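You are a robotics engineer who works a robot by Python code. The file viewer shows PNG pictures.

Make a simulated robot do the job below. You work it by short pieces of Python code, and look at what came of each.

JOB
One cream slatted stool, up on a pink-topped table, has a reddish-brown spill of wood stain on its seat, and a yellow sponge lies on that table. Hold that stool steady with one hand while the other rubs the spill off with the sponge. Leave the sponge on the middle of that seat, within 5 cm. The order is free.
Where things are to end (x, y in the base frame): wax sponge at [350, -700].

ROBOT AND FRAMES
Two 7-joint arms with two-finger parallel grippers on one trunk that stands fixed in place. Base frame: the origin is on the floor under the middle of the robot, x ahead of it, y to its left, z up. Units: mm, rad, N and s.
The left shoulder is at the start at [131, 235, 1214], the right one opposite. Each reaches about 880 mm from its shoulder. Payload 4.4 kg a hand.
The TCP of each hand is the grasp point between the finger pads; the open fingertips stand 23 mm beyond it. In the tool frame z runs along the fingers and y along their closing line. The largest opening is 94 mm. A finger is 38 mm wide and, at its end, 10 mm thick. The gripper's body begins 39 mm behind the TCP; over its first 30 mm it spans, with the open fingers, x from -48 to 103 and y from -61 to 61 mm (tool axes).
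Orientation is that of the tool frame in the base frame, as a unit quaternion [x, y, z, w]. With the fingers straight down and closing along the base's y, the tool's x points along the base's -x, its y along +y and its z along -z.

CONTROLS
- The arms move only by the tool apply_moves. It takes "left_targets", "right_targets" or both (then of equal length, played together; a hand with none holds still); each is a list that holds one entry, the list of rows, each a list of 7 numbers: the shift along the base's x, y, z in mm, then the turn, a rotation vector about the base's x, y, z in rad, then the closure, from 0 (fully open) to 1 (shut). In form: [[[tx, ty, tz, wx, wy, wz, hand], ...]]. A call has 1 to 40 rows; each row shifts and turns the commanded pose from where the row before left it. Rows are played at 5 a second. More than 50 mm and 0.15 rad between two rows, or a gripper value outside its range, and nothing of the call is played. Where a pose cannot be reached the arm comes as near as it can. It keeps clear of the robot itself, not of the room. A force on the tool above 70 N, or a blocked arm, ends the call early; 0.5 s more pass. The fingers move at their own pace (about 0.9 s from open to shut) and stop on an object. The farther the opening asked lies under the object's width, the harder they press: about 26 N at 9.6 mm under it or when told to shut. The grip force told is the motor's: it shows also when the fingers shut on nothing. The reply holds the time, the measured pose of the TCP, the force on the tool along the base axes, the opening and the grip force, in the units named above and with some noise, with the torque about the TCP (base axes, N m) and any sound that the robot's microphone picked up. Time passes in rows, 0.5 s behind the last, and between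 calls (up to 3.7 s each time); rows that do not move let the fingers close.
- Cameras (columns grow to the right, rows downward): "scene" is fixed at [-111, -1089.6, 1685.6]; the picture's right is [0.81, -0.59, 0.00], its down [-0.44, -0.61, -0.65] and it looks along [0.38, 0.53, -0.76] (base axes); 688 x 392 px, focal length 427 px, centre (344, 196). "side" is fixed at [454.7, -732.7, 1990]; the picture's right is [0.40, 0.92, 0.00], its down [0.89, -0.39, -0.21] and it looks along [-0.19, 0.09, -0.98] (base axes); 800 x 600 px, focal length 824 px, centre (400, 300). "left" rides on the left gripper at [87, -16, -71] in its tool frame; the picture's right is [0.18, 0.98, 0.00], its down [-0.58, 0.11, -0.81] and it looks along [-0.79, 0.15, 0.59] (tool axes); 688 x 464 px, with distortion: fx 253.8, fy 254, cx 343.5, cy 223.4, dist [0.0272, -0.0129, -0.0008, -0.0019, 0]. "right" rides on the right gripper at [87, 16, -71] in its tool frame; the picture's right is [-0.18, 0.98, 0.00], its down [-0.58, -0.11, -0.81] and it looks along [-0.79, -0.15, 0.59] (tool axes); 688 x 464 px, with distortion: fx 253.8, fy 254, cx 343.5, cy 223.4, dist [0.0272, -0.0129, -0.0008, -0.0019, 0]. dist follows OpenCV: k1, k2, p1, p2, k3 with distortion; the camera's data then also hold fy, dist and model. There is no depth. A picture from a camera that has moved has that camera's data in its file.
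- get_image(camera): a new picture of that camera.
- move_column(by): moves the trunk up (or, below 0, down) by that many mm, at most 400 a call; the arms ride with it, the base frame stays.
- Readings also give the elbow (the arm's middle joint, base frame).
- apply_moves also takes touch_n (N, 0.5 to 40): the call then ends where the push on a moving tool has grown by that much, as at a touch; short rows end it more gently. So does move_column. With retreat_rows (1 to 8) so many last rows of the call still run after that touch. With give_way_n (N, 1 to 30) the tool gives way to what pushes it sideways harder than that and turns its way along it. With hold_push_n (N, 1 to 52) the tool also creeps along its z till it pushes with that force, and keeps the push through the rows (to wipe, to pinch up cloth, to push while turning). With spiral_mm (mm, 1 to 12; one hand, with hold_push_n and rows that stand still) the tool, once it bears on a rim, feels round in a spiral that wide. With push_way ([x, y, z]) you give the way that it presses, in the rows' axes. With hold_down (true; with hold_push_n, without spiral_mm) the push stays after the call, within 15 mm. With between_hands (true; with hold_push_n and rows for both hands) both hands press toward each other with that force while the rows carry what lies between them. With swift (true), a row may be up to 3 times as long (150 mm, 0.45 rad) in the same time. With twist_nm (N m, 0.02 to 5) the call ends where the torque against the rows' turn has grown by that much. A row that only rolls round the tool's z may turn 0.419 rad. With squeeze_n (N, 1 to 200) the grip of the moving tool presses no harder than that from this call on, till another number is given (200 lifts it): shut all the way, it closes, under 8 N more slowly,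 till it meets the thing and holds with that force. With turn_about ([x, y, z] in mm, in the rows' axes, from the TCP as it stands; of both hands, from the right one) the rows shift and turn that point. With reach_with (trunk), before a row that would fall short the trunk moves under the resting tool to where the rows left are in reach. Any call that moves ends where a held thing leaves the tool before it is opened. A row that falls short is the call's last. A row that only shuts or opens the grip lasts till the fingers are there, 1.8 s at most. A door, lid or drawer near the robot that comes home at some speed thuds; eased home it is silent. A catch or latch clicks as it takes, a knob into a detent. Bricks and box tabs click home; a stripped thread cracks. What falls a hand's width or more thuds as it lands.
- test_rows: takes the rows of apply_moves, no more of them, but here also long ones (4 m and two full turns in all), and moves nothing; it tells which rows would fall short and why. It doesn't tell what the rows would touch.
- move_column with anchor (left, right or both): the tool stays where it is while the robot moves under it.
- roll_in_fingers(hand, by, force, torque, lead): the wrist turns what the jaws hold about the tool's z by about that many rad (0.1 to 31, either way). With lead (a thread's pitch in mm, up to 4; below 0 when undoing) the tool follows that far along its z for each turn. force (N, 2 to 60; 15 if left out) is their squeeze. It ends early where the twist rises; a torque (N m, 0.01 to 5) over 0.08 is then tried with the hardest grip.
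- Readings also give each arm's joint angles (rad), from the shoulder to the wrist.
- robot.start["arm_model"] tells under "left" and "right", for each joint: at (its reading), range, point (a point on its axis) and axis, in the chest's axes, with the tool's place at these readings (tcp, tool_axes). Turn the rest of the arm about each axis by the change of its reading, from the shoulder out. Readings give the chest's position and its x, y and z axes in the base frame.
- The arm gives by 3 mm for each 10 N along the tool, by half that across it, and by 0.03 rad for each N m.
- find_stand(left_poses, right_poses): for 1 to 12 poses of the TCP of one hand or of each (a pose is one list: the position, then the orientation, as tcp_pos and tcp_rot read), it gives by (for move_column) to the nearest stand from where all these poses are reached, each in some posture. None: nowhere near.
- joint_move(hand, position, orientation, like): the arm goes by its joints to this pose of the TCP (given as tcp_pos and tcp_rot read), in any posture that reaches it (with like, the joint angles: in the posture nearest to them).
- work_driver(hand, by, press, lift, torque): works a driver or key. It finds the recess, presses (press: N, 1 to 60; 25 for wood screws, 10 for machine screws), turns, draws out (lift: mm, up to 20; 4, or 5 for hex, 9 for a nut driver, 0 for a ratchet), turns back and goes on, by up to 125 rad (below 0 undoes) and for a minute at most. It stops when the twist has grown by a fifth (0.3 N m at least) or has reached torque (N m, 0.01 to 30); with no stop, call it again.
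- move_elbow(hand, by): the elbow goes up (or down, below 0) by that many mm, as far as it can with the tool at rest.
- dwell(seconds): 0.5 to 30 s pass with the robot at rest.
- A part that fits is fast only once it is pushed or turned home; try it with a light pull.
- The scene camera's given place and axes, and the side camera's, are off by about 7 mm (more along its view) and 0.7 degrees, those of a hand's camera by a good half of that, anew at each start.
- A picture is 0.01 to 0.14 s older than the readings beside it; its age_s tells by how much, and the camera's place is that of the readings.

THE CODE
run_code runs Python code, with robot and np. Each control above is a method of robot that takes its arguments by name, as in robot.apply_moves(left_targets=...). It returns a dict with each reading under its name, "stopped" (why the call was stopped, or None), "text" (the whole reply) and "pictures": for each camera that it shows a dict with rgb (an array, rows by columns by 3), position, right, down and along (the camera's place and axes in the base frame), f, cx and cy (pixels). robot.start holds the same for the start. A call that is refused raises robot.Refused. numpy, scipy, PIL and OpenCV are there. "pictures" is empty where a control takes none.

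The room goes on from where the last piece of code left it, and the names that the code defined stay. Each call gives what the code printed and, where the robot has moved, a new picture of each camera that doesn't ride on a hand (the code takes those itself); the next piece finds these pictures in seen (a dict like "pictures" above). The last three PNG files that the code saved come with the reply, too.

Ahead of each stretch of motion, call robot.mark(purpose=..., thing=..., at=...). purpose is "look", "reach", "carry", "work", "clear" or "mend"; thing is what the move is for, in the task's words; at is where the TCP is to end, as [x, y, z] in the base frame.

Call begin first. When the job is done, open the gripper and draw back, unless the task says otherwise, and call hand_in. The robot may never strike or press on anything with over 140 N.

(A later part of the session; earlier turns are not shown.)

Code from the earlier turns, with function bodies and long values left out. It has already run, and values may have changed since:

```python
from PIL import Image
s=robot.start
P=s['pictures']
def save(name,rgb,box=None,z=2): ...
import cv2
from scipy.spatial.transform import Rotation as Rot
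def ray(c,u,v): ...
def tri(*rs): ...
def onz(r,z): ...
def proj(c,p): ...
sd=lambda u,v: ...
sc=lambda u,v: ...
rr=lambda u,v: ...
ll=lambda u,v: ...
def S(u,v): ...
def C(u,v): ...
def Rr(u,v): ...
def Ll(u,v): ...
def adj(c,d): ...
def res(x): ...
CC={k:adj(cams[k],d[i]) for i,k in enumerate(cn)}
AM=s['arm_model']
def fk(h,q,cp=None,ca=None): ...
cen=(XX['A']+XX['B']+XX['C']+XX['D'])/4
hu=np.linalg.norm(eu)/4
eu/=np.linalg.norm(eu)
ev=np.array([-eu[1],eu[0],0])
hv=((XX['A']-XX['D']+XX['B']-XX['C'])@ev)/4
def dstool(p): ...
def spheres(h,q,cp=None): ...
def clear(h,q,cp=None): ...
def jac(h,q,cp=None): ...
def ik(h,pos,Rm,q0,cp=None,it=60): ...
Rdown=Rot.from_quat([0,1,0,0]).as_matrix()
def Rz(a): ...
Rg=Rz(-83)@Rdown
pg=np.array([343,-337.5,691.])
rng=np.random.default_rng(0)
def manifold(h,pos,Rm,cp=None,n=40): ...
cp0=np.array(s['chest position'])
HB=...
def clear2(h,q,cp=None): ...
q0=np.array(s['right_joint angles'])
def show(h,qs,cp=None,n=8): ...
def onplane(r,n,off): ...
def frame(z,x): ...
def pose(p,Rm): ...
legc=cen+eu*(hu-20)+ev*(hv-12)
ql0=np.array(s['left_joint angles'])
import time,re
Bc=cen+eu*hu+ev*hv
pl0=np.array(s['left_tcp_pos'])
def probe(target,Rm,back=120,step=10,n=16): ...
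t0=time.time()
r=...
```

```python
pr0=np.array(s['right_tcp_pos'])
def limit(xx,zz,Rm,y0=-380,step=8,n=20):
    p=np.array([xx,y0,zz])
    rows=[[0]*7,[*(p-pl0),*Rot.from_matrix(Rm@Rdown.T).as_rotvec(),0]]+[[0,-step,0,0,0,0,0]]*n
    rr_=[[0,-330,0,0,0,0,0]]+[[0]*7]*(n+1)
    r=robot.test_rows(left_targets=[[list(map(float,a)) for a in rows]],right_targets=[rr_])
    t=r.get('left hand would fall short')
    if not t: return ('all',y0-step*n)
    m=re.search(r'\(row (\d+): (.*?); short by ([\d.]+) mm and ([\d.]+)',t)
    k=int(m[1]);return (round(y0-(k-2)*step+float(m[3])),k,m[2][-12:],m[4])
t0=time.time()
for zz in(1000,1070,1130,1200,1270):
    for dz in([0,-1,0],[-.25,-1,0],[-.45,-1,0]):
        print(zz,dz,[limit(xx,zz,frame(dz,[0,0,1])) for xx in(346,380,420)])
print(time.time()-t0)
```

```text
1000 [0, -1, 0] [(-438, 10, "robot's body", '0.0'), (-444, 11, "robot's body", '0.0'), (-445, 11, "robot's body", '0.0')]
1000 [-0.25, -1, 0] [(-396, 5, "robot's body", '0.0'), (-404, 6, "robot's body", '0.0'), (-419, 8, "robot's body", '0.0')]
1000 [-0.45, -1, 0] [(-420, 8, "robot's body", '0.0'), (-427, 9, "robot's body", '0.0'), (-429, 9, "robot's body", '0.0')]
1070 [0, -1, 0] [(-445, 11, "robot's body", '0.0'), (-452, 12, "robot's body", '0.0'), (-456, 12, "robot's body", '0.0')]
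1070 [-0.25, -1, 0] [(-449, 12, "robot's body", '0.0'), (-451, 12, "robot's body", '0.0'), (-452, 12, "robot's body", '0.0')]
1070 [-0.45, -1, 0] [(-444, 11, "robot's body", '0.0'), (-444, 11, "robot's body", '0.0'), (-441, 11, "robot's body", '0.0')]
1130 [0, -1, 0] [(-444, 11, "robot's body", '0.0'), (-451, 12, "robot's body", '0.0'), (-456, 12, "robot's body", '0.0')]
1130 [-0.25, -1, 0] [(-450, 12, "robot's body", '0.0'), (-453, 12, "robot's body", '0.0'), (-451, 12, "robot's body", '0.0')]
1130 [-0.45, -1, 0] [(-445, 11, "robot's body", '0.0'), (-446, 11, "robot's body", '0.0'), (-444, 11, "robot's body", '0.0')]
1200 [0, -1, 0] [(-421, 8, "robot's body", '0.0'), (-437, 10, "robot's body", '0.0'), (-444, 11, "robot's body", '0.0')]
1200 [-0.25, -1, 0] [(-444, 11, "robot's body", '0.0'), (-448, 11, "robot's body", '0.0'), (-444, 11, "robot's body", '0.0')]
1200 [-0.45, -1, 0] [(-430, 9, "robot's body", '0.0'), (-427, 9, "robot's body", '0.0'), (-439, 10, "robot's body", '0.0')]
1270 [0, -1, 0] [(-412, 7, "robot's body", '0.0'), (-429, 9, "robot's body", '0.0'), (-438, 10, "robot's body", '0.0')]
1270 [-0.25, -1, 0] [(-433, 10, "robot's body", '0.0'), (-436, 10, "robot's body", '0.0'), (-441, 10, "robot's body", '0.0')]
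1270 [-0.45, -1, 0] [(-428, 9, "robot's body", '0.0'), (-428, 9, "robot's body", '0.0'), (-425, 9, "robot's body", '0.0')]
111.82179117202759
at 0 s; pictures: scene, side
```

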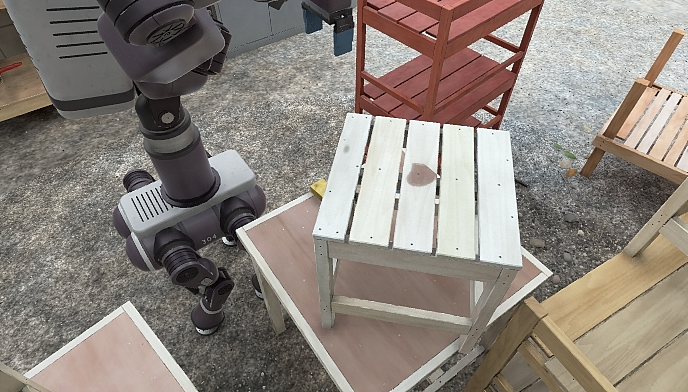

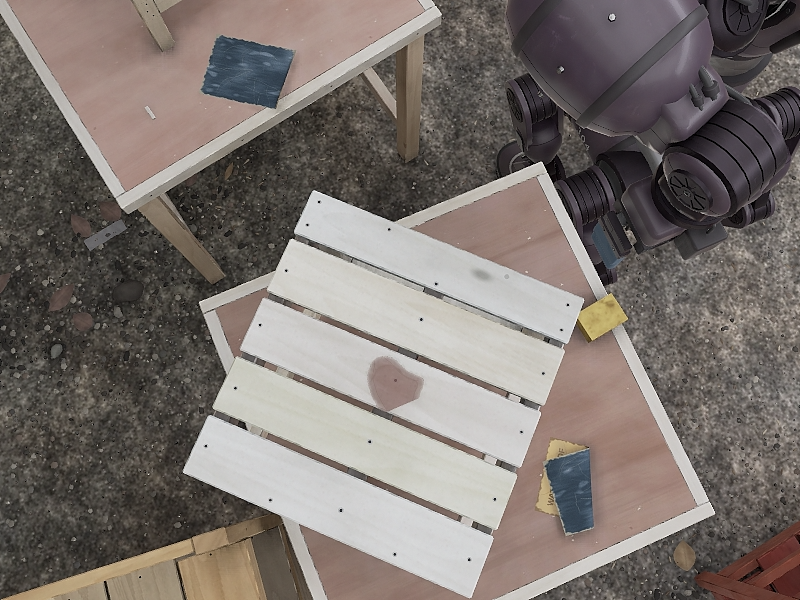

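```python
from scipy.optimize import minimize
CA=np.array(s['chest axes']).T
def rotm(a,t):
    K=np.array([[0,-a[2],a[1]],[a[2],0,-a[0]],[-a[1],a[0],0]])
    return np.eye(3)+np.sin(t)[:,None,None]*K+(1-np.cos(t))[:,None,None]*(K@K)
def fkN(h,Q):
    m=AM[h];N=len(Q);R=np.tile(CA,(N,1,1));t=np.tile(cp0,(N,1));pts=[]
    for i in range(7):
        p=np.array(m['point'][i]);a=np.array(m['axis'][i]);a=a/np.linalg.norm(a)
        w=R@p+t;pts.append(w);R=R@rotm(a,Q[:,i]-m['at'][i]);t=w-R@p
    return R@np.array(m['tcp'])+t,R@np.array(m['tool_axes']).T,np.stack(pts,1)
tu=np.linspace(0,1,6);tf=np.array([-.3,0,.2,.4,.6,.8,1]);rad=np.r_[[80]*6,70,75,80,80,75,60,58]
def body(h,Q):
    tcp,T,p=fkN(h,Q)
    c=np.concatenate([p[:,2,None]*(1-tu)[:,None]+p[:,3,None]*tu[:,None],p[:,4,None]*(1-tf)[:,None]+p[:,5,None]*tf[:,None],tcp[:,None]+np.einsum('nij,kj->nki',T,HB)],1)
    return tcp,T,p,c,np.r_[rad,np.zeros(len(HB))]
def dbox(p,lo,hi):
    q=np.maximum(np.array(lo)-p,p-np.array(hi));return np.linalg.norm(np.maximum(q,0),axis=-1)+np.minimum(q.max(-1),0)
_,_,_,cl,rl=body('left',ql0[None]);cl=cl[0]
def clears(Q,h='right'):
    tcp,T,p,c,r=body(h,Q)
    ds=(dstool(c.reshape(-1,3)).reshape(c.shape[:2])-r).min(1)
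    dt=(dbox(c,[55,-935,0],[692,-302,659])-r).min(1)
    dsh=(dbox(c,[850,-220,0],[1400,220,1060])-r).min(1)
    dto=(dbox((c[:,3:]-cp0)@CA,[-250,-110,-400],[110,110,150])-60-r[3:]).min(1)
    dl=(np.linalg.norm(c[:,:,None]-cl[None,None],axis=-1)-r[:,None]-rl).min((1,2))
    return tcp,T,p,np.c_[ds,dt,dsh,dto,dl]
def interp(qs,n=14):
    return np.vstack([np.linspace(a,b,n,endpoint=False) for a,b in zip(qs[:-1],qs[1:])]+[qs[-1][None]])
def report(qs,n=8):
    tcp,T,p,D=clears(interp(qs,n))
    for i in range(len(tcp)):print(tcp[i].round(),'z',T[i][:,2].round(2).tolist(),'elb',p[i,3].round(),D[i].round())
rgR=np.array(AM['right']['range'])
def plan(qa,qb,nv=1,m=50,tries=4):
    def cost(v):
        qs=[qa,*v.reshape(-1,7),qb];Q=interp(qs);tcp,T,p,D=clears(Q)
        L=lambda x:np.linalg.norm(np.diff(x,axis=0),axis=1).sum()
        return L(tcp)+.5*L(p[:,3])+80*L(Q)+60*L(T.reshape(-1,9))+0.5*(np.maximum(np.array([m,40,60,25,50])-D,0)**2).sum()
    best=None
    for k in range(tries):
        v=np.array([qa+(qb-qa)*(i+1)/(nv+1) for i in range(nv)]).ravel()+rng.normal(0,.35,7*nv)
        r=minimize(cost,v,method='L-BFGS-B',bounds=list(zip(rgR[:,0]+.12,rgR[:,1]-.12))*nv)
        print(round(r.fun),r.x.round(2).tolist())
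        if best is None or r.fun<best.fun:best=r
    return [qa,*best.x.reshape(-1,7),qb]
ppre=pg+[0,8,70]
qpre,e=ik('right',ppre,Rg,[-0.12,0.45,-0.05,2.25,-2.68,1.83,-1.4]);print(qpre.round(2).tolist(),e)
t0=time.time();path1=plan(q0,qpre);report(path1);print(time.time()-t0)
```

```text
[-0.14, 0.47, -0.04, 2.25, -2.69, 1.82, -1.41] 4.0565640291416853e-07
4336 [-0.54, 2.45, -2.21, 2.39, 0.54, 1.89, 1.02]
12453 [-1.03, 0.97, 0.23, 2.39, -1.37, 0.43, -2.07]
12762 [-1.03, 0.51, 0.27, 2.39, -1.49, 0.77, -2.19]
11983 [-1.03, 0.43, 1.45, 2.39, -0.63, 1.84, -2.77]
[ 333. -412. 1238.] z [-0.0, -0.0, -1.0] elb [   0. -507. 1429.] [149. 523. 533. 181. 260.]
[ 285. -422. 1168.] z [-0.39, 0.24, -0.89] elb [  31. -505. 1446.] [ 98. 467. 528. 161. 262.]
[ 226. -421. 1128.] z [-0.6, 0.52, -0.61] elb [  62. -503. 1456.] [ 49. 407. 550. 180. 275.]
[ 172. -414. 1115.] z [-0.56, 0.78, -0.29] elb [  92. -503. 1461.] [ 47. 389. 568. 180. 268.]
[ 130. -407. 1118.] z [-0.31, 0.95, -0.04] elb [ 121. -503. 1461.] [ 22. 354. 626. 181. 261.]
[  98. -404. 1129.] z [0.07, 1.0, 0.04] elb [ 149. -504. 1458.] [ 64. 351. 686. 182. 256.]
[  71. -408. 1144.] z [0.44, 0.9, -0.07] elb [ 175. -505. 1451.] [140. 368. 678. 181. 251.]
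[  45. -417. 1165.] z [0.67, 0.67, -0.33] elb [ 200. -506. 1441.] [191. 438. 670. 183. 248.]
[  17. -427. 1196.] z [0.7, 0.35, -0.63] elb [ 225. -509. 1428.] [235. 473. 663. 162. 247.]
[   4. -384. 1166.] z [0.68, 0.73, -0.03] elb [ 169. -566. 1373.] [188. 448. 678. 172. 274.]
[ -30. -366. 1141.] z [0.34, 0.74, 0.59] elb [ 117. -604. 1302.] [116. 353. 691. 140. 300.]
[ -69. -360. 1079.] z [-0.24, 0.48, 0.84] elb [  73. -619. 1221.] [ 71. 238. 702. 104. 322.]
[ -75. -345.  974.] z [-0.77, 0.23, 0.6] elb [  40. -612. 1137.] [ 44. 160. 710.  69. 340.]
[ -18. -312.  856.] z [-0.99, 0.13, 0.02] elb [  18. -585. 1055.] [ 56. 134. 658.  41. 354.]
[  99. -279.  772.] z [-0.81, 0.16, -0.56] elb [   7. -541.  980.] [ 95.  49. 566.  16. 363.]
[ 238. -279.  745.] z [-0.39, 0.15, -0.91] elb [   5. -483.  916.] [ 84.  38. 497.  49. 366.]
[ 343. -329.  761.] z [-0.0, -0.0, -1.0] elb [  11. -413.  866.] [ 62.  69. 456. 116. 365.]
10.557922124862671
at 0 s; pictures: none, as the robot has not moved
```

```python
def overlay(name,cam,rgb,hq,z=2):
    im=cv2.resize(np.ascontiguousarray(rgb).astype(np.uint8),None,fx=z,fy=z,interpolation=cv2.INTER_CUBIC)
    for h,q in hq:
        _,_,_,c,r=body(h,np.array(q)[None])
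        for p,ri in zip(c[0],r):
            dep=(p-cam['position'])@cam['along']
            if dep<50: continue
            if ri==0:
                cv2.circle(im,tuple((proj(cam,p)*z).astype(int).tolist()),2,(255,0,0),-1);continue
            dv=p-cam['position'];dv/=np.linalg.norm(dv);a=np.cross(dv,[0.3,.2,1]);a/=np.linalg.norm(a);b=np.cross(dv,a)
            pts=np.array([proj(cam,p+ri*(np.cos(t)*a+np.sin(t)*b))*z for t in np.linspace(0,6.28,40)]).astype(np.int32)
            cv2.polylines(im,[pts],True,(0,255,0),1)
    Image.fromarray(im).save(name)
overlay('a.png',CC['side'],P['side']['rgb'],[('right',q0)],1.5)
overlay('b.png',CC['scene'],P['scene']['rgb'],[('right',q0)])
def plan2(qa,qb,inits,m=40):
    def cost(v):
        qs=[qa,*v.reshape(-1,7),qb];Q=interp(qs);tcp,T,p,D=clears(Q)
        L=lambda x:np.linalg.norm(np.diff(x,axis=0),axis=1).sum()
        return L(tcp)+.5*L(p[:,3])+80*L(Q)+60*L(T.reshape(-1,9))+0.5*(np.maximum(np.array([m,40,60,25,50])-D,0)**2).sum()
    out=[]
    for v in inits:
        v=np.array(v,float).ravel();nv=len(v)//7
        r=minimize(cost,v,method='L-BFGS-B',bounds=list(zip(rgR[:,0]+.1,rgR[:,1]-.1))*nv)
        print(round(r.fun),r.x.round(2).tolist());out.append((r.fun,[qa,*r.x.reshape(-1,7),qb]))
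    return out
o=plan2(q0,qpre,[[1.4,.5,-1.5,2.0,-1.8,1.2,-2.],[1.2,.3,-1.0,1.6,-1.8,1.2,-2.],[1.2,.5,-.3,1.6,-2.5,1.2,-2.],[[1.6,.9,-1.5,2.0,-1.5,1.2,-2.],[.6,.3,-.8,2.,-2.2,1.5,-1.6]]])
for f,pth in o[:1]+o[3:]:report(pth,6);print()
```

```text
2480 [1.49, 0.37, -1.31, 2.14, -1.76, 1.91, -1.08]
2480 [1.49, 0.37, -1.31, 2.14, -1.76, 1.91, -1.08]
2480 [1.49, 0.37, -1.31, 2.14, -1.76, 1.91, -1.08]
2176 [1.42, 0.76, -1.1, 2.3, -1.64, 1.66, -1.28, 0.77, 0.39, -0.63, 2.3, -2.13, 1.91, -1.22]
[ 333. -412. 1238.] z [-0.0, -0.0, -1.0] elb [   0. -507. 1429.] [149. 523. 533. 181. 260.]
[ 381. -398. 1176.] z [-0.11, 0.06, -0.99] elb [  97. -576. 1366.] [ 87. 479. 457. 177. 256.]
[ 426. -349. 1114.] z [-0.21, 0.05, -0.98] elb [ 208. -595. 1294.] [ 80. 417. 381. 163. 211.]
[ 456. -270. 1059.] z [-0.26, -0.02, -0.97] elb [ 318. -564. 1226.] [ 86. 364. 327. 145. 138.]
[ 461. -170. 1015.] z [-0.24, -0.12, -0.96] elb [ 412. -486. 1169.] [ 36. 335. 308. 137.  82.]
[433. -63. 984.] z [-0.13, -0.22, -0.97] elb [ 473. -374. 1127.] [ 72. 351. 295. 100.  88.]
[372.  39. 966.] z [0.05, -0.25, -0.97] elb [ 492. -242. 1101.] [149. 366. 281.  29. 105.]
[380.  45. 954.] z [-0.06, -0.01, -1.0] elb [ 454. -280. 1014.] [107. 276. 310.  45. 129.]
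[404.  27. 935.] z [-0.1, 0.2, -0.98] elb [ 393. -316.  941.] [ 70. 202. 351.  69. 147.]
[428. -23. 900.] z [-0.06, 0.31, -0.95] elb [ 312. -349.  885.] [ 34. 146. 341.  94. 183.]
[ 436. -103.  851.] z [0.01, 0.32, -0.95] elb [ 217. -378.  853.] [ 66. 114. 337.  95. 239.]
[ 410. -209.  799.] z [0.04, 0.21, -0.98] elb [ 114. -399.  846.] [ 77. 106. 368. 107. 314.]
[ 343. -329.  761.] z [-0.0, -0.0, -1.0] elb [  11. -413.  866.] [ 62.  69. 456. 116. 365.]

[ 333. -412. 1238.] z [-0.0, -0.0, -1.0] elb [   0. -507. 1429.] [149. 523. 533. 181. 260.]
[ 373. -395. 1188.] z [-0.06, 0.05, -1.0] elb [  77. -566. 1378.] [ 98. 492. 471. 172. 252.]
[ 411. -355. 1139.] z [-0.11, 0.07, -0.99] elb [ 166. -594. 1321.] [ 80. 442. 409. 155. 219.]
[ 439. -294. 1096.] z [-0.14, 0.07, -0.99] elb [ 259. -587. 1264.] [120. 399. 361. 134. 162.]
[ 453. -216. 1061.] z [-0.14, 0.06, -0.99] elb [ 346. -547. 1212.] [ 74. 366. 342. 116.  96.]
[ 445. -128. 1036.] z [-0.11, 0.04, -0.99] elb [ 419. -478. 1168.] [ 38. 360. 335. 102.  51.]
[ 413.  -37. 1020.] z [-0.06, 0.05, -1.0] elb [ 470. -386. 1134.] [ 67. 386. 313.  67.  57.]
[ 410.  -24. 1010.] z [-0.05, 0.11, -0.99] elb [ 462. -377. 1091.] [ 49. 352. 313.  65.  68.]
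[ 408.  -14. 1003.] z [-0.05, 0.18, -0.98] elb [ 448. -369. 1048.] [ 40. 309. 319.  63.  78.]
[408.  -6. 995.] z [-0.05, 0.25, -0.97] elb [ 429. -361. 1007.] [ 39. 268. 331.  62.  87.]
[409.  -2. 988.] z [-0.04, 0.3, -0.95] elb [ 405. -352.  968.] [ 41. 229. 345.  62.  97.]
[412.  -3. 980.] z [-0.04, 0.36, -0.93] elb [ 376. -342.  933.] [ 40. 194. 358.  63. 109.]
[415.  -8. 970.] z [-0.03, 0.4, -0.92] elb [ 343. -332.  901.] [ 47. 162. 361.  66. 121.]
[431. -43. 937.] z [0.01, 0.41, -0.91] elb [ 294. -351.  875.] [ 40. 136. 344.  84. 153.]
[439. -88. 900.] z [0.05, 0.39, -0.92] elb [ 240. -368.  857.] [ 59. 118. 336.  91. 195.]
[ 435. -140.  861.] z [0.07, 0.33, -0.94] elb [ 184. -383.  846.] [ 77. 107. 341.  96. 243.]
[ 418. -199.  822.] z [0.08, 0.24, -0.97] elb [ 126. -395.  844.] [ 75. 105. 360. 104. 293.]
[ 387. -263.  788.] z [0.05, 0.13, -0.99] elb [  68. -406.  851.] [ 70.  90. 402. 111. 344.]
[ 343. -329.  761.] z [-0.0, -0.0, -1.0] elb [  11. -413.  866.] [ 62.  69. 456. 116. 365.]
at 0 s; pictures: a.png, b.png
```

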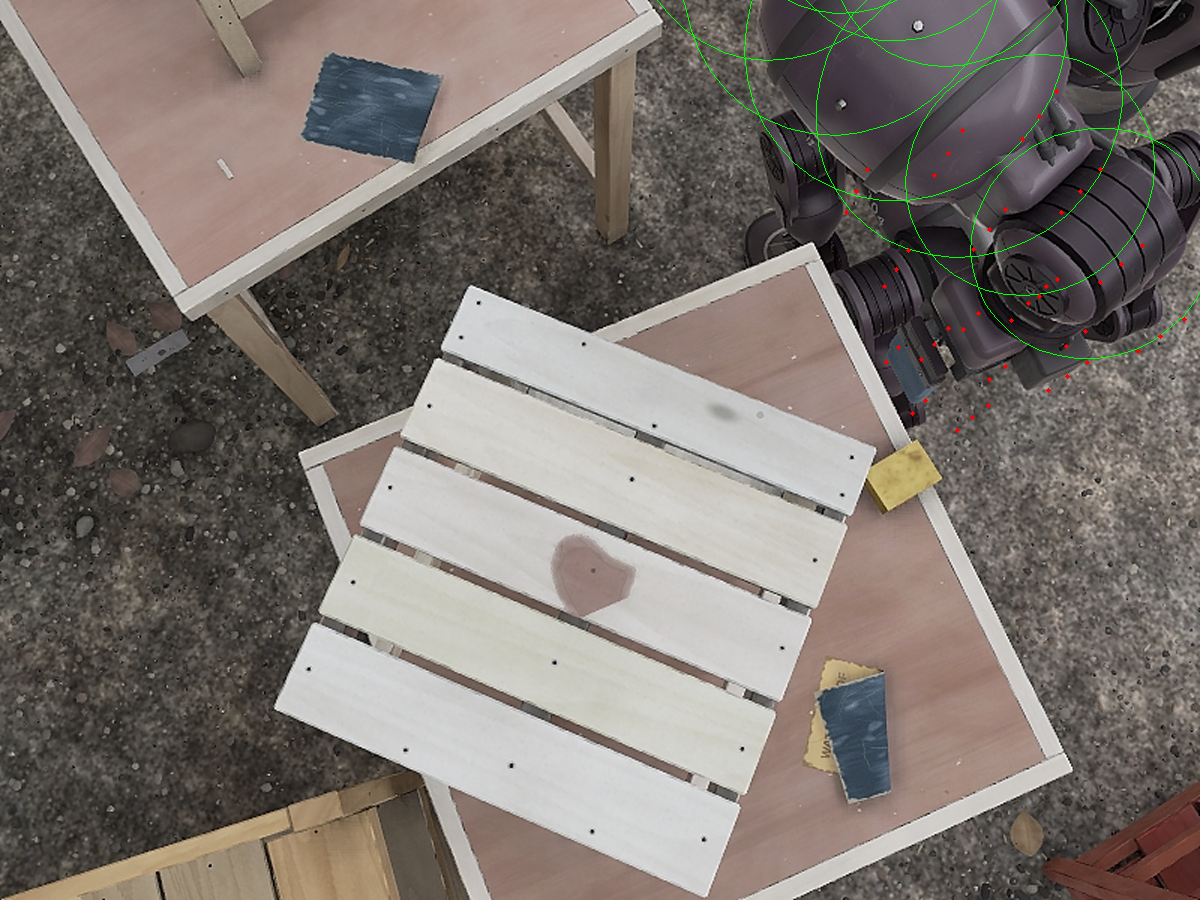

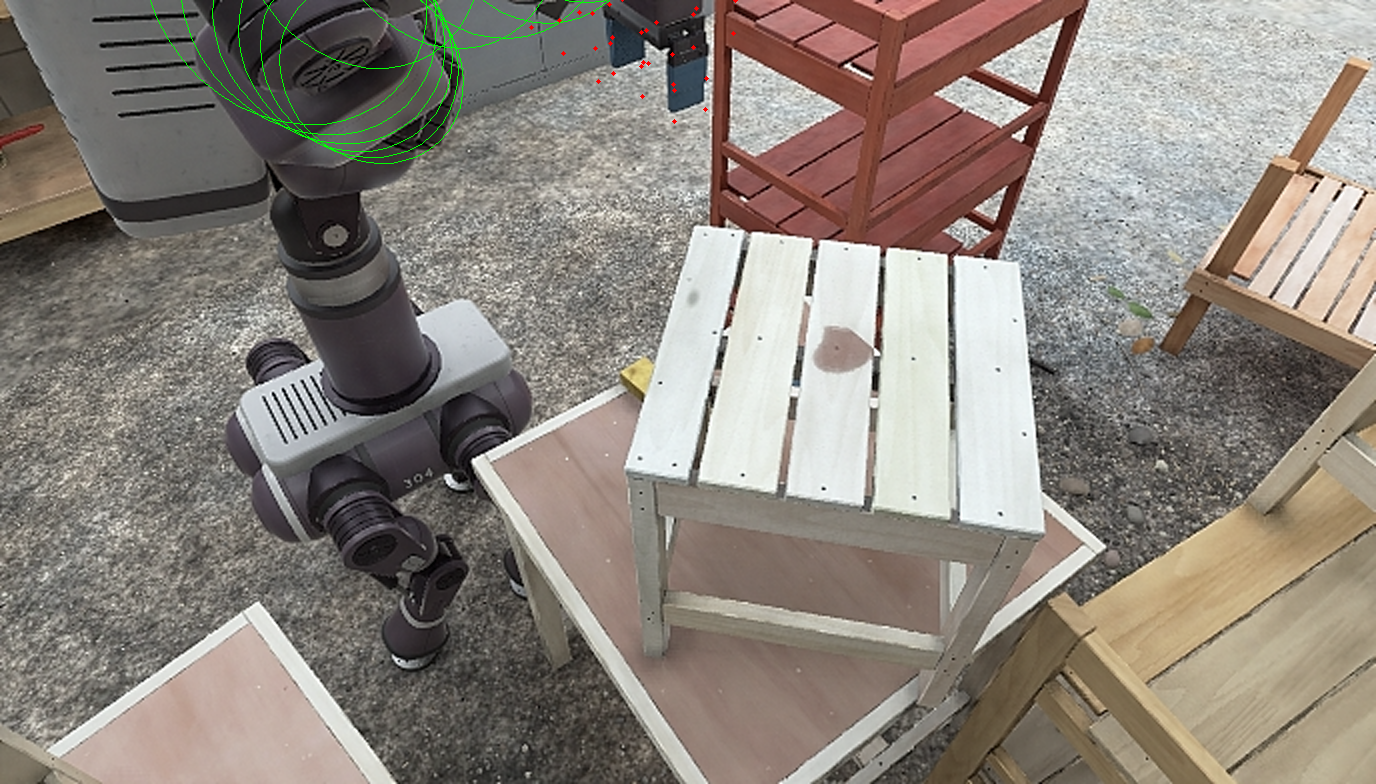

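```python
def body(h,Q):
    tcp,T,p=fkN(h,Q)
    a3=p[:,2]-p[:,1];a3/=np.linalg.norm(a3,axis=1)[:,None]
    c=np.concatenate([p[:,2,None]*(1-tu)[:,None]+p[:,3,None]*tu[:,None],p[:,4,None]*(1-tf)[:,None]+p[:,5,None]*tf[:,None],p[:,2,None]+a3[:,None]*np.array([100,150,200.])[:,None],tcp[:,None]+np.einsum('nij,kj->nki',T,HB)],1)
    return tcp,T,p,c,np.r_[rad,75,72,65,np.zeros(len(HB))]
def plan3(qa,qb,v,m=55,mt=35,free_end=None):
    def cost(v):
        qs=[qa,*v.reshape(-1,7),qb];Q=interp(qs,20);tcp,T,p,D=clears(Q)
        L=lambda x:np.linalg.norm(np.diff(x,axis=0),axis=1).sum()
        return L(tcp)+.5*L(p[:,3])+80*L(Q)+60*L(T.reshape(-1,9))+0.5*(np.maximum(np.array([m,40,60,mt,50])-D,0)**2).sum()
    v=np.array(v,float).ravel();nv=len(v)//7
    r=minimize(cost,v,method='L-BFGS-B',bounds=list(zip(rgR[:,0]+.15,rgR[:,1]-.15))*nv)
    qs=[qa,*r.x.reshape(-1,7),qb]
    print(round(r.fun),r.x.round(2).tolist(),[clears(interp(qs[i:i+2],40))[3].min(0).round() for i in range(nv+1)]);return qs
ppre=pg+[0,22,80]
Rpre=Rot.from_rotvec([-0.0,0,0]).as_matrix()@Rg
for seed in([-0.12,0.45,-0.05,2.25,-2.68,1.83,-1.4],[-0.12,0.33,0.02,2.25,-2.76,1.88,-1.5]):
    qpre,e=ik('right',ppre,Rpre,seed);print(qpre.round(2).tolist(),e)
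    p1=plan3(q0,qpre,[1.49,0.37,-1.31,2.14,-1.76,1.8,-1.08])
    p2=plan3(q0,qpre,[1.42,0.76,-1.1,2.3,-1.64,1.66,-1.28,0.77,0.39,-0.63,2.3,-2.13,1.8,-1.22])
report(p1,6);print();report(p2,5)
```

```text
[-0.12, 0.45, -0.06, 2.28, -2.71, 1.86, -1.38] 3.475427760984557e-07
2607 [1.6, 0.28, -1.43, 2.02, -1.75, 1.86, -1.11] [array([ 52., 335., 271.,  35.,  83.]), array([ 50.,  79., 280.,  35.,  94.])]
2268 [1.5, 0.7, -1.2, 2.28, -1.67, 1.59, -1.21, 0.79, 0.34, -0.7, 2.27, -2.17, 1.86, -1.17] [array([ 54., 358., 300.,  60.,  49.]), array([ 54., 160., 297.,  52.,  55.]), array([ 54.,  79., 341.,  58., 130.])]
[-0.13, 0.34, 0.0, 2.28, -2.79, 1.91, -1.49] 2.38888171059988e-07
2495 [1.57, 0.39, -1.3, 2.12, -1.74, 1.86, -1.12] [array([ 52., 354., 275.,  39.,  57.]), array([ 51.,  79., 277.,  39.,  78.])]
2273 [1.5, 0.72, -1.2, 2.29, -1.68, 1.55, -1.23, 0.88, 0.36, -0.77, 2.24, -2.13, 1.86, -1.21] [array([ 54., 358., 304.,  62.,  49.]), array([ 54., 184., 300.,  60.,  55.]), array([ 54.,  79., 331.,  63., 121.])]
[ 333. -412. 1238.] z [-0.0, -0.0, -1.0] elb [   0. -507. 1429.] [149. 523. 533. 143. 260.]
[ 383. -397. 1181.] z [-0.09, 0.07, -0.99] elb [  95. -575. 1366.] [ 92. 484. 458. 177. 255.]
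[ 432. -347. 1124.] z [-0.17, 0.07, -0.98] elb [ 206. -595. 1298.] [ 89. 426. 380. 163. 211.]
[ 465. -266. 1074.] z [-0.21, 0.01, -0.98] elb [ 318. -563. 1235.] [ 94. 379. 327. 147. 132.]
[ 473. -164. 1035.] z [-0.19, -0.08, -0.98] elb [ 414. -486. 1185.] [ 53. 354. 311. 141.  63.]
[ 448.  -54. 1007.] z [-0.09, -0.17, -0.98] elb [ 478. -373. 1151.] [ 82. 373. 295. 106.  62.]
[389.  49. 988.] z [0.08, -0.21, -0.97] elb [ 500. -241. 1131.] [151. 396. 277.  39.  78.]
[393.  58. 977.] z [-0.01, 0.04, -1.0] elb [ 466. -271. 1036.] [105. 298. 298.  51. 106.]
[415.  42. 961.] z [-0.03, 0.24, -0.97] elb [ 407. -301.  953.] [ 79. 214. 342.  71. 121.]
[440.  -5. 928.] z [0.01, 0.35, -0.94] elb [ 326. -328.  888.] [ 52. 149. 337.  69. 159.]
[449. -86. 877.] z [0.07, 0.34, -0.94] elb [ 229. -350.  847.] [ 80. 108. 326.  68. 213.]
[ 421. -194.  817.] z [0.09, 0.21, -0.97] elb [ 121. -365.  832.] [ 96.  93. 358.  72. 292.]
[ 343. -316.  771.] z [-0.0, -0.0, -1.0] elb [  11. -371.  848.] [ 79.  79. 454.  71. 363.]

[ 333. -412. 1238.] z [-0.0, -0.0, -1.0] elb [   0. -507. 1429.] [149. 523. 533. 143. 260.]
[ 386. -388. 1176.] z [-0.05, 0.07, -1.0] elb [  96. -576. 1365.] [ 88. 479. 454. 169. 248.]
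[ 432. -326. 1118.] z [-0.1, 0.1, -0.99] elb [ 209. -594. 1296.] [103. 419. 378. 147. 196.]
[ 459. -234. 1071.] z [-0.11, 0.1, -0.99] elb [ 323. -561. 1234.] [ 93. 372. 337. 124. 114.]
[ 453. -122. 1036.] z [-0.09, 0.09, -0.99] elb [ 419. -480. 1184.] [ 54. 360. 335. 108.  51.]
[ 409.  -10. 1014.] z [-0.03, 0.09, -1.0] elb [ 481. -364. 1151.] [ 87. 395. 304.  62.  55.]
[ 405.    6. 1003.] z [-0.04, 0.15, -0.99] elb [ 474. -353. 1102.] [ 66. 363. 300.  61.  76.]
[403.  19. 994.] z [-0.04, 0.21, -0.98] elb [ 460. -343. 1053.] [ 55. 314. 308.  60.  89.]
[403.  29. 985.] z [-0.04, 0.27, -0.96] elb [ 438. -332. 1006.] [ 56. 267. 326.  60.  99.]
[405.  34. 977.] z [-0.04, 0.32, -0.95] elb [ 410. -321.  962.] [ 63. 223. 344.  60. 110.]
[409.  34. 966.] z [-0.04, 0.36, -0.93] elb [ 376. -309.  923.] [ 72. 184. 359.  63. 121.]
[433.  -7. 937.] z [0.01, 0.41, -0.91] elb [ 315. -328.  880.] [ 54. 141. 344.  67. 153.]
[445. -66. 897.] z [0.07, 0.39, -0.92] elb [ 245. -345.  850.] [ 72. 111. 331.  66. 194.]
[ 437. -140.  851.] z [0.1, 0.31, -0.95] elb [ 169. -358.  834.] [100.  95. 340.  70. 250.]
[ 404. -225.  806.] z [0.08, 0.17, -0.98] elb [  90. -367.  833.] [ 92.  94. 378.  72. 314.]
[ 343. -316.  771.] z [-0.0, -0.0, -1.0] elb [  11. -371.  848.] [ 79.  79. 454.  71. 363.]
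at 0 s; pictures: none, as the robot has not moved
```

```python
for pp,dz in(([346,-449,1070.],[-.25,-1,0]),([346,-429,950.],[0,-1,0]),([346,-378,850.],[0,-1,0]),([346,-444,1200.],[-.25,-1,0])):
    M=np.array(manifold('left',np.array(pp),frame(dz,[0,0,1]),n=30));D=clears(M,'left')[3][:,3];i=D.argmax();print(pp,D.max().round(),M[i].round(2).tolist(),fk('left',M[i])[2][3])
def rows_from(poses,p0,R0_,g):
    out=[]
    for p,Rm in poses:
        out.append([*map(float,p-p0),*map(float,Rot.from_matrix(Rm@R0_.T).as_rotvec()),float(g)]);p0,R0_=p,Rm
    return out
tcp,T,_=fkN('right',interp(p1,15))
print(robot.test_rows(right_targets=[rows_from(list(zip(tcp[1:],T[1:]))+[(pg,Rg)],pr0,Rdown,0)])['text'])
print(robot.find_stand(right_poses=[pose(tcp[i],T[i]) for i in (10,13,15,17,20,25,30)])['text'])
print(T[15].round(2).tolist())
```

```text
[346, -449, 1070.0] -6.0 [1.6, -0.15, -1.37, 1.35, -1.94, -0.05, 0.08] [ 438.2   50.2 1096. ]
[346, -429, 950.0] -9.0 [1.38, -0.17, -1.54, 1.34, 2.15, 0.32, 2.11] [ 410.5   66.8 1019.6]
[346, -378, 850.0] -10.0 [1.02, -0.11, -1.49, 1.29, 1.35, 0.18, 2.56] [357.3 123.1 923.2]
[346, -444, 1200.0] -5.0 [1.74, -0.11, -1.14, 1.45, -2.03, 0.16, 0.27] [ 453.    50.2 1152.1]
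every row is in reach
by: 0.0
[[-1.0, 0.0, 0.08], [-0.02, 0.98, -0.21], [-0.08, -0.21, -0.97]]
at 0 s; pictures: scene, side
```

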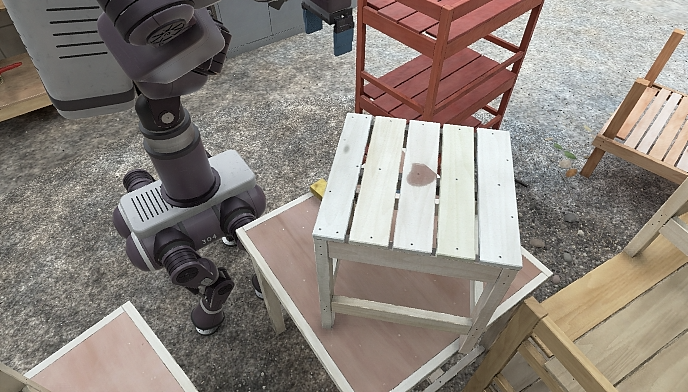

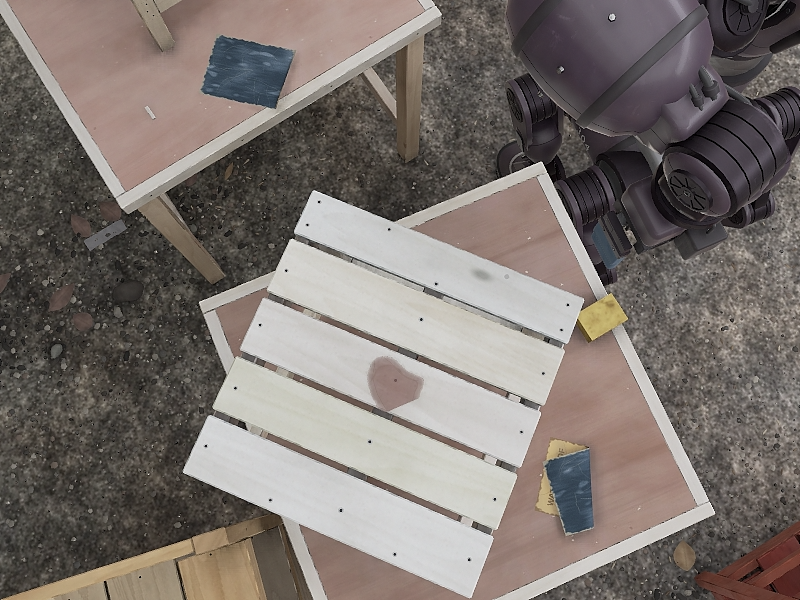

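```python
def jm(h,q,p=None,Rm=None):
    a=fk(h,q);p=a[0] if p is None else p;Rm=a[1] if Rm is None else Rm
    ps=pose(p,Rm)
    return robot.joint_move(hand=h,position=ps[:3],orientation=ps[3:],like=list(map(float,q)))
robot.mark(purpose='reach',thing='yellow sponge',at=list(map(float,pg)))
r=jm('right',p1[1]);print(r['text']);print(p1[1].round(2).tolist())
```

```text
Traceback (most recent call last):
  File "code17", line 7, in <module>
    r=jm('right',p1[1]);print(r['text']);print(p1[1].round(2).tolist())
  File "code17", line 5, in jm
    return robot.joint_move(hand=h,position=ps[:3],orientation=ps[3:],like=list(map(float,q)))
           ~~~~~~~~~~~~~~~~^^^^^^^^^^^^^^^^^^^^^^^^^^^^^^^^^^^^^^^^^^^^^^^^^^^^^^^^^^^^^^^^^^^
Refused: it found no way there; nothing moved
at 0 s; pictures: scene, side
```

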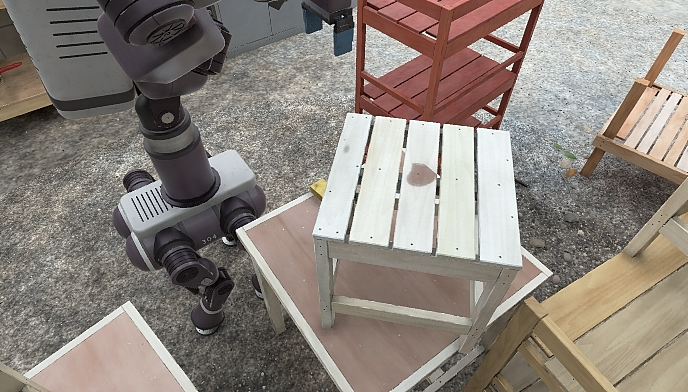

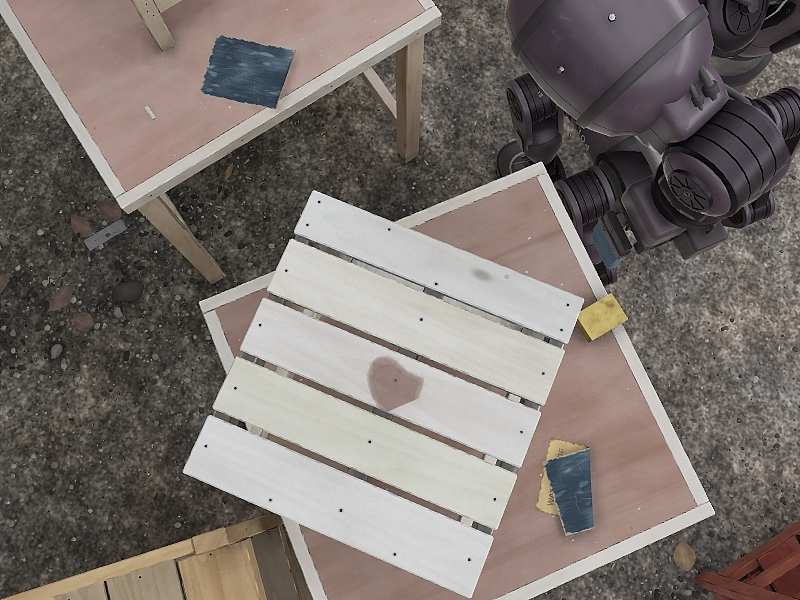

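```python
# wrist bend test, arm stretched out to the right
for q7 in(-1.5,-1.1):
    qa=np.array([1.5,1.5,-1.2,0.45,-1.2,1.2,q7]);qb=qa.copy();qb[5]=2.4
    Q=np.vstack([np.linspace(q0,qa,6)[1:],np.linspace(qa,qb,13)[1:]])
    tcp,T,_=fkN('right',Q)
    print(q7,robot.test_rows(right_targets=[rows_from(list(zip(tcp,T)),pr0,Rdown,0)])['text'][:220],Q[:,5].round(2).tolist())
# min-norm tracking of the Cartesian path
tcp,T,_=fkN('right',interp(p1,15));q=q0;Q=[]
for p,Rm in zip(tcp,T):
    q,e=ik('right',p,Rm,q);Q.append(q)
Q=np.array(Q);a,b,p,D=clears(Q)
for i in range(0,31,2):print(a[i].round(),p[i,3].round(),Q[i].round(2).tolist(),D[i].round())
```

```text
-1.5 right hand would fall short: row 15, 16, 17 (row 15: joint 3, 6 at its end (1 is at the shoulder); short by 6.0 mm and 0.052 rad; no clear posture reaches the last pose from here; it does with the tool turned by [-0.332, [1.38, 1.33, 1.29, 1.24, 1.2, 1.3, 1.4, 1.5, 1.6, 1.7, 1.8, 1.9, 2.0, 2.1, 2.2, 2.3, 2.4]
-1.1 right hand would fall short: row 15, 16, 17 (row 15: joint 3, 6 at its end (1 is at the shoulder); short by 7.0 mm and 0.052 rad; no clear posture reaches the last pose from here; it does with the tool turned by [-0.175, [1.38, 1.33, 1.29, 1.24, 1.2, 1.3, 1.4, 1.5, 1.6, 1.7, 1.8, 1.9, 2.0, 2.1, 2.2, 2.3, 2.4]
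[ 333. -412. 1238.] [   0. -507. 1429.] [1.11, 2.5, -0.68, 2.35, -0.8, 1.42, -2.8] [149. 523. 533. 143. 260.]
[ 373. -402. 1193.] [  68. -541. 1414.] [0.94, 2.32, -0.61, 2.31, -0.86, 1.38, -2.66] [102. 496. 474. 164. 260.]
[ 413. -371. 1146.] [ 159. -590. 1331.] [0.75, 1.96, -0.36, 2.27, -1.03, 1.52, -2.36] [ 78. 448. 410. 169. 232.]
[ 448. -318. 1103.] [ 266. -591. 1192.] [0.89, 1.48, -0.41, 2.24, -1.25, 1.82, -2.04] [ 56. 406. 354. 156. 180.]
[ 469. -247. 1066.] [ 345. -542. 1139.] [1.06, 1.21, -0.61, 2.22, -1.39, 1.91, -1.84] [  3. 371. 321. 145. 115.]
[ 473. -164. 1035.] [ 409. -472. 1105.] [1.18, 0.96, -0.79, 2.19, -1.52, 1.96, -1.65] [-19. 354. 305. 141.  63.]
[ 456.  -76. 1012.] [ 456. -386. 1085.] [1.28, 0.71, -0.96, 2.16, -1.65, 1.99, -1.46] [ 31. 346. 294. 115.  67.]
[417.   9. 995.] [ 484. -291. 1085.] [1.4, 0.48, -1.13, 2.13, -1.76, 1.99, -1.26] [103. 346. 280.  70.  87.]
[388.  55. 984.] [ 483. -252. 1074.] [1.4, 0.37, -1.17, 2.13, -1.84, 1.92, -1.16] [126. 338. 285.  43. 100.]
[396.  57. 975.] [ 470. -284. 1047.] [1.3, 0.43, -1.11, 2.16, -1.9, 1.78, -1.16] [ 98. 308. 294.  54. 107.]
[415.  42. 961.] [ 448. -328. 1021.] [1.19, 0.51, -1.04, 2.18, -1.97, 1.65, -1.13] [ 61. 282. 315.  71. 121.]
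[436.   7. 937.] [ 414. -382.  998.] [1.05, 0.63, -0.98, 2.21, -2.04, 1.53, -1.07] [ 12. 259. 330.  91. 148.]
[449. -50. 899.] [ 366. -441.  984.] [0.89, 0.76, -0.93, 2.23, -2.11, 1.44, -0.99] [-54. 245. 327. 108. 187.]
[ 443. -127.  853.] [ 305. -499.  986.] [0.71, 0.92, -0.89, 2.26, -2.19, 1.37, -0.89] [-80. 202. 333. 116. 243.]
[ 409. -218.  806.] [ 236. -551. 1008.] [0.51, 1.09, -0.86, 2.28, -2.27, 1.31, -0.76] [-70. 118. 371. 115. 310.]
[ 343. -316.  771.] [ 171. -591. 1055.] [0.29, 1.27, -0.84, 2.3, -2.34, 1.27, -0.61] [-56.  79. 454. 117. 327.]
at 0 s; pictures: scene, side
```

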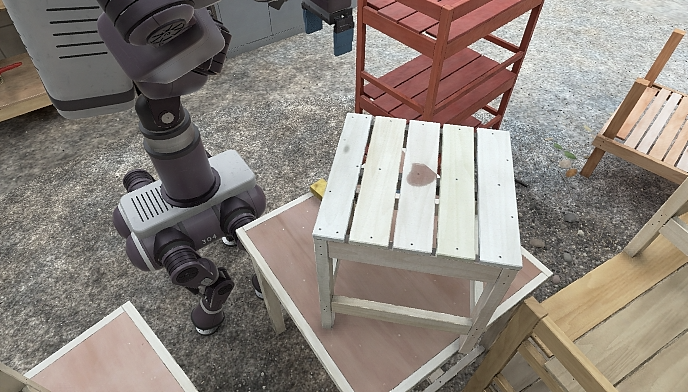

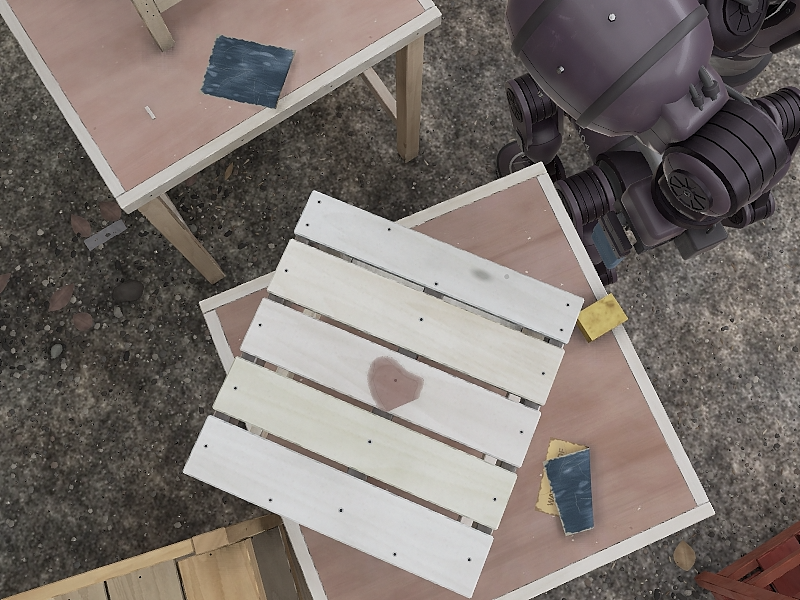

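```python
def plan3(qa,qb,v,m=55,mt=55,ml=90,q6=1.7,q4=2.25):
    def cost(v):
        qs=[qa,*v.reshape(-1,7),qb];Q=interp(qs,20);tcp,T,p,D=clears(Q)
        L=lambda x:np.linalg.norm(np.diff(x,axis=0),axis=1).sum()
        return L(tcp)+.5*L(p[:,3])+80*L(Q)+60*L(T.reshape(-1,9))+0.5*(np.maximum(np.array([m,40,60,mt,ml])-D,0)**2).sum()
    v=np.array(v,float).ravel();nv=len(v)//7
    hi=rgR[:,1]-.2;hi[5]=q6;hi[3]=q4
    r=minimize(cost,v,method='L-BFGS-B',bounds=list(zip(rgR[:,0]+.2,hi))*nv)
    qs=[qa,*r.x.reshape(-1,7),qb]
    print(round(r.fun),r.x.round(2).tolist(),[clears(interp(qs[i:i+2],40))[3].min(0).round() for i in range(nv+1)]);return qs
ppre=pg+[12,15,80]
Rpre=Rot.from_rotvec([0,-0.15,0]).as_matrix()@Rg
qpre,e=ik('right',ppre,Rpre,[-0.14,0.45,-0.05,2.25,-2.68,1.7,-1.4]);print(qpre.round(2).tolist(),e)
p1=plan3(q0,qpre,[1.49,0.37,-1.31,2.14,-1.76,1.7,-1.08])
p2=plan3(q0,qpre,[1.42,0.76,-1.1,2.2,-1.64,1.66,-1.28,0.77,0.39,-0.63,2.2,-2.13,1.7,-1.22])
report(p1,6);print();report(p2,5)
```

```text
[-0.17, 0.47, -0.05, 2.3, -2.74, 1.69, -1.39] 1.4419749371783336e-06
2688 [1.6, 0.27, -1.45, 1.94, -1.79, 1.7, -1.15] [array([ 52., 327., 268.,  53.,  91.]), array([ 49.,  71., 277.,  53., 104.])]
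2354 [1.52, 0.7, -1.34, 2.1, -1.75, 1.48, -1.34, 0.79, 0.34, -0.78, 2.06, -2.33, 1.7, -1.27] [array([ 53., 324., 284., 111.,  89.]), array([ 54., 159., 284.,  66.,  91.]), array([ 54.,  71., 308.,  66., 188.])]
[ 333. -412. 1238.] z [-0.0, -0.0, -1.0] elb [   0. -507. 1429.] [149. 523. 533. 143. 260.]
[ 396. -400. 1178.] z [-0.07, 0.1, -0.99] elb [ 101. -578. 1361.] [ 88. 479. 448. 184. 262.]
[ 455. -345. 1113.] z [-0.15, 0.12, -0.98] elb [ 219. -594. 1289.] [102. 412. 355. 179. 215.]
[ 495. -253. 1052.] z [-0.21, 0.07, -0.97] elb [ 336. -553. 1225.] [ 85. 354. 292. 175. 143.]
[ 500. -135. 1002.] z [-0.21, -0.03, -0.98] elb [ 432. -462. 1175.] [ 52. 327. 273. 149.  94.]
[466. -12. 962.] z [-0.12, -0.14, -0.98] elb [ 489. -336. 1143.] [100. 359. 273. 105.  93.]
[391.  97. 932.] z [0.06, -0.2, -0.98] elb [ 496. -195. 1127.] [176. 400. 277.  53. 104.]
[388. 105. 929.] z [-0.06, 0.06, -1.0] elb [ 465. -240. 1032.] [126. 298. 298.  60. 131.]
[409.  85. 921.] z [-0.1, 0.29, -0.95] elb [ 407. -286.  949.] [ 90. 211. 341.  69. 163.]
[437.  28. 894.] z [-0.03, 0.42, -0.91] elb [ 324. -328.  886.] [ 52. 147. 336.  70. 196.]
[449. -66. 849.] z [0.08, 0.42, -0.91] elb [ 223. -365.  850.] [ 73. 111. 327.  78. 244.]
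[ 425. -187.  801.] z [0.17, 0.26, -0.95] elb [ 113. -394.  843.] [ 86. 104. 358.  89. 313.]
[ 355. -323.  771.] z [0.15, -0.0, -0.99] elb [   2. -414.  869.] [ 74.  71. 443.  95. 366.]

[ 333. -412. 1238.] z [-0.0, -0.0, -1.0] elb [   0. -507. 1429.] [149. 523. 533. 143. 260.]
[ 397. -399. 1175.] z [-0.03, 0.09, -1.0] elb [  98. -577. 1363.] [ 86. 478. 447. 182. 260.]
[ 456. -342. 1109.] z [-0.08, 0.12, -0.99] elb [ 212. -595. 1293.] [106. 410. 355. 176. 214.]
[ 496. -248. 1049.] z [-0.11, 0.11, -0.99] elb [ 327. -558. 1230.] [ 90. 350. 296. 168. 141.]
[ 501. -129. 1000.] z [-0.09, 0.07, -0.99] elb [ 423. -474. 1182.] [ 53. 325. 288. 153.  90.]
[464.  -4. 962.] z [-0.02, 0.03, -1.0] elb [ 484. -355. 1150.] [ 93. 360. 285. 111.  91.]
[457.  19. 947.] z [-0.01, 0.12, -0.99] elb [ 474. -347. 1093.] [ 69. 354. 288. 109. 118.]
[453.  37. 936.] z [-0.0, 0.21, -0.98] elb [ 454. -339. 1038.] [ 55. 299. 301. 103. 144.]
[452.  48. 926.] z [0.01, 0.28, -0.96] elb [ 426. -330.  986.] [ 55. 247. 318.  93. 157.]
[456.  51. 915.] z [0.03, 0.34, -0.94] elb [ 389. -321.  939.] [ 63. 200. 327.  81. 172.]
[462.  44. 900.] z [0.05, 0.38, -0.92] elb [ 346. -311.  898.] [ 67. 159. 317.  66. 188.]
[469. -12. 873.] z [0.09, 0.4, -0.91] elb [ 285. -338.  867.] [ 55. 128. 308.  69. 217.]
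[464. -80. 841.] z [0.14, 0.37, -0.92] elb [ 218. -363.  847.] [ 78. 108. 314.  76. 251.]
[ 445. -157.  810.] z [0.17, 0.29, -0.94] elb [ 146. -384.  841.] [ 89. 102. 337.  85. 294.]
[ 408. -239.  784.] z [0.18, 0.16, -0.97] elb [  73. -401.  848.] [ 80.  87. 378.  91. 341.]
[ 355. -323.  771.] z [0.15, -0.0, -0.99] elb [   2. -414.  869.] [ 74.  71. 443.  95. 366.]
at 0 s; pictures: none, as the robot has not moved
```

```python
robot.mark(purpose='reach',thing='yellow sponge',at=list(map(float,pg)))
for nm,pth in(('p1',p1),('p2',p2)):
    try:
        r=jm('right',pth[1]);print(nm,r['text']);print(pth[1].round(2).tolist());used=pth;break
    except robot.Refused as e: print(nm,e)
```

```text
p1 it found no way there; nothing moved
p2 clock: 5.3
left_tcp_pos: [458.4, -32.5, 1329.0]
left_tcp_rot: [0.0, 1.0, 0.0, 0.0]
left_wrist_force: [-0.7, -0.1, 0.2]
left_moment: [0.04, -0.03, 0.02]
left_finger_gap: 94.1
left_grip_force: 0.1
left_joint angles: [2.033, 0.646, -0.864, 1.772, -1.129, 1.965, -1.41]
left_elbow: [478.5, 282.4, 1345.8]
right_tcp_pos: [464.5, -3.9, 961.2]
right_tcp_rot: [0.045, 0.999, 0.017, -0.01]
right_wrist_force: [0.1, -0.2, 0.6]
right_moment: [0.02, 0.01, 0.04]
right_finger_gap: 94.0
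right_grip_force: 0.1
right_joint angles: [1.499, 0.698, -1.318, 2.098, -1.754, 1.494, -1.346]
right_elbow: [484.0, -356.2, 1143.8]
trunk travel left (down, up): [-201.0, 187.0]
chest position: [85.6, -0.5, 1193.1]
chest axes: [[0.9771, 0.0001, -0.213], [0.0, 1.0, 0.0001], [0.213, -0.0001, 0.9771]]
[1.52, 0.7, -1.34, 2.1, -1.75, 1.48, -1.34]
at 5 s; pictures: scene, side
```

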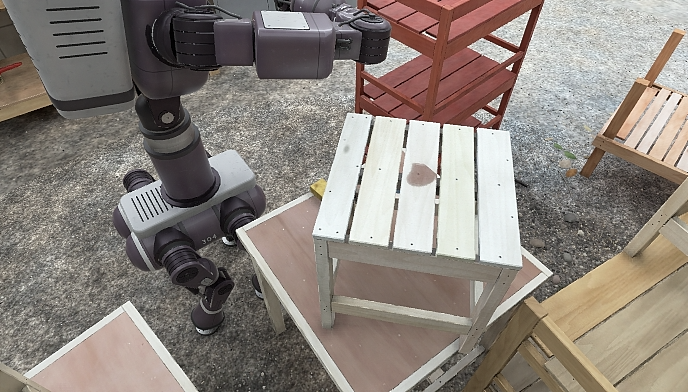

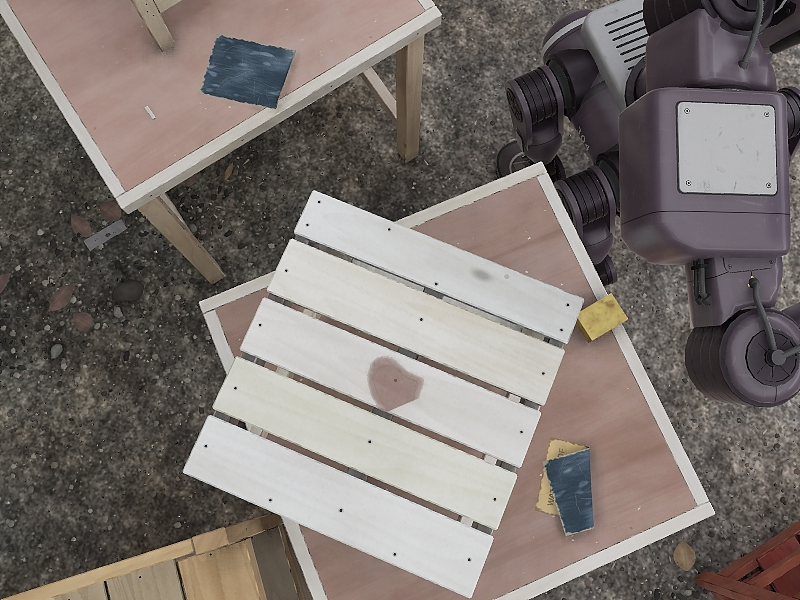

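```python
q1=np.array(r['right_joint angles'])
overlay('a.png',CC['side'],seen['side']['rgb'],[('right',q1)],1.5)
tcp,T,p,ax=fk('right',q1)
a3=ax[2]*np.sign(ax[2]@(p[3]-p[2]));a4=ax[3];a5=np.cross(a3,a4);F=np.c_[a3,a4,a5];print(F.round(2).tolist(),p[2],(p[3]-p[2])@F)
for nm,a,b in[('plate1',(677,101),(266,29)),('plate2',(679,193),(308,29)),('plate3',(777,195),(303,13)),('plate4',(776,106),(261,11))]:
    X,e=tri(ray(CC['side'],*a),ray(CC['scene'],*b));print(nm,(X-p[2])@F,e)
def drawbox(name,cam,rgb,lo,hi,box,z):
    im=cv2.resize(np.ascontiguousarray(rgb).astype(np.uint8),None,fx=z,fy=z,interpolation=cv2.INTER_CUBIC)
    V=np.array([[a,b,c] for a in(lo[0],hi[0]) for b in(lo[1],hi[1]) for c in(lo[2],hi[2])])
    U=[tuple((proj(cam,p[2]+F@v)*z).astype(int).tolist()) for v in V]
    for i in range(8):
        for k in(1,2,4):
            if i&k==0:cv2.line(im,U[i],U[i|k],(0,255,0),1)
    Image.fromarray(im).crop([b*z for b in box]).save(name)
drawbox('b.png',CC['scene'],seen['scene']['rgb'],[20,-65,-75],[170,65,75],(120,0,420,140),4)
drawbox('c.png',CC['side'],seen['side']['rgb'],[20,-65,-75],[170,65,75],(560,0,800,420),3)
```

```text
[[0.91, 0.19, -0.37], [-0.39, 0.07, -0.92], [-0.15, 0.98, 0.13]] [ 232.9 -283.  1186.6] [262.1   0.  -31.7]
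plate1 [10.1 51.6 65.8] [1.9 1.9]
plate2 [97.9 52.1 65. ] [1.6 1.6]
plate3 [100.9  52.7 -35.4] [1.6 1.6]
plate4 [ 10.4  52.3 -38.3] [0.9 0.9]
at 5 s; pictures: a.png, b.png, c.png
```

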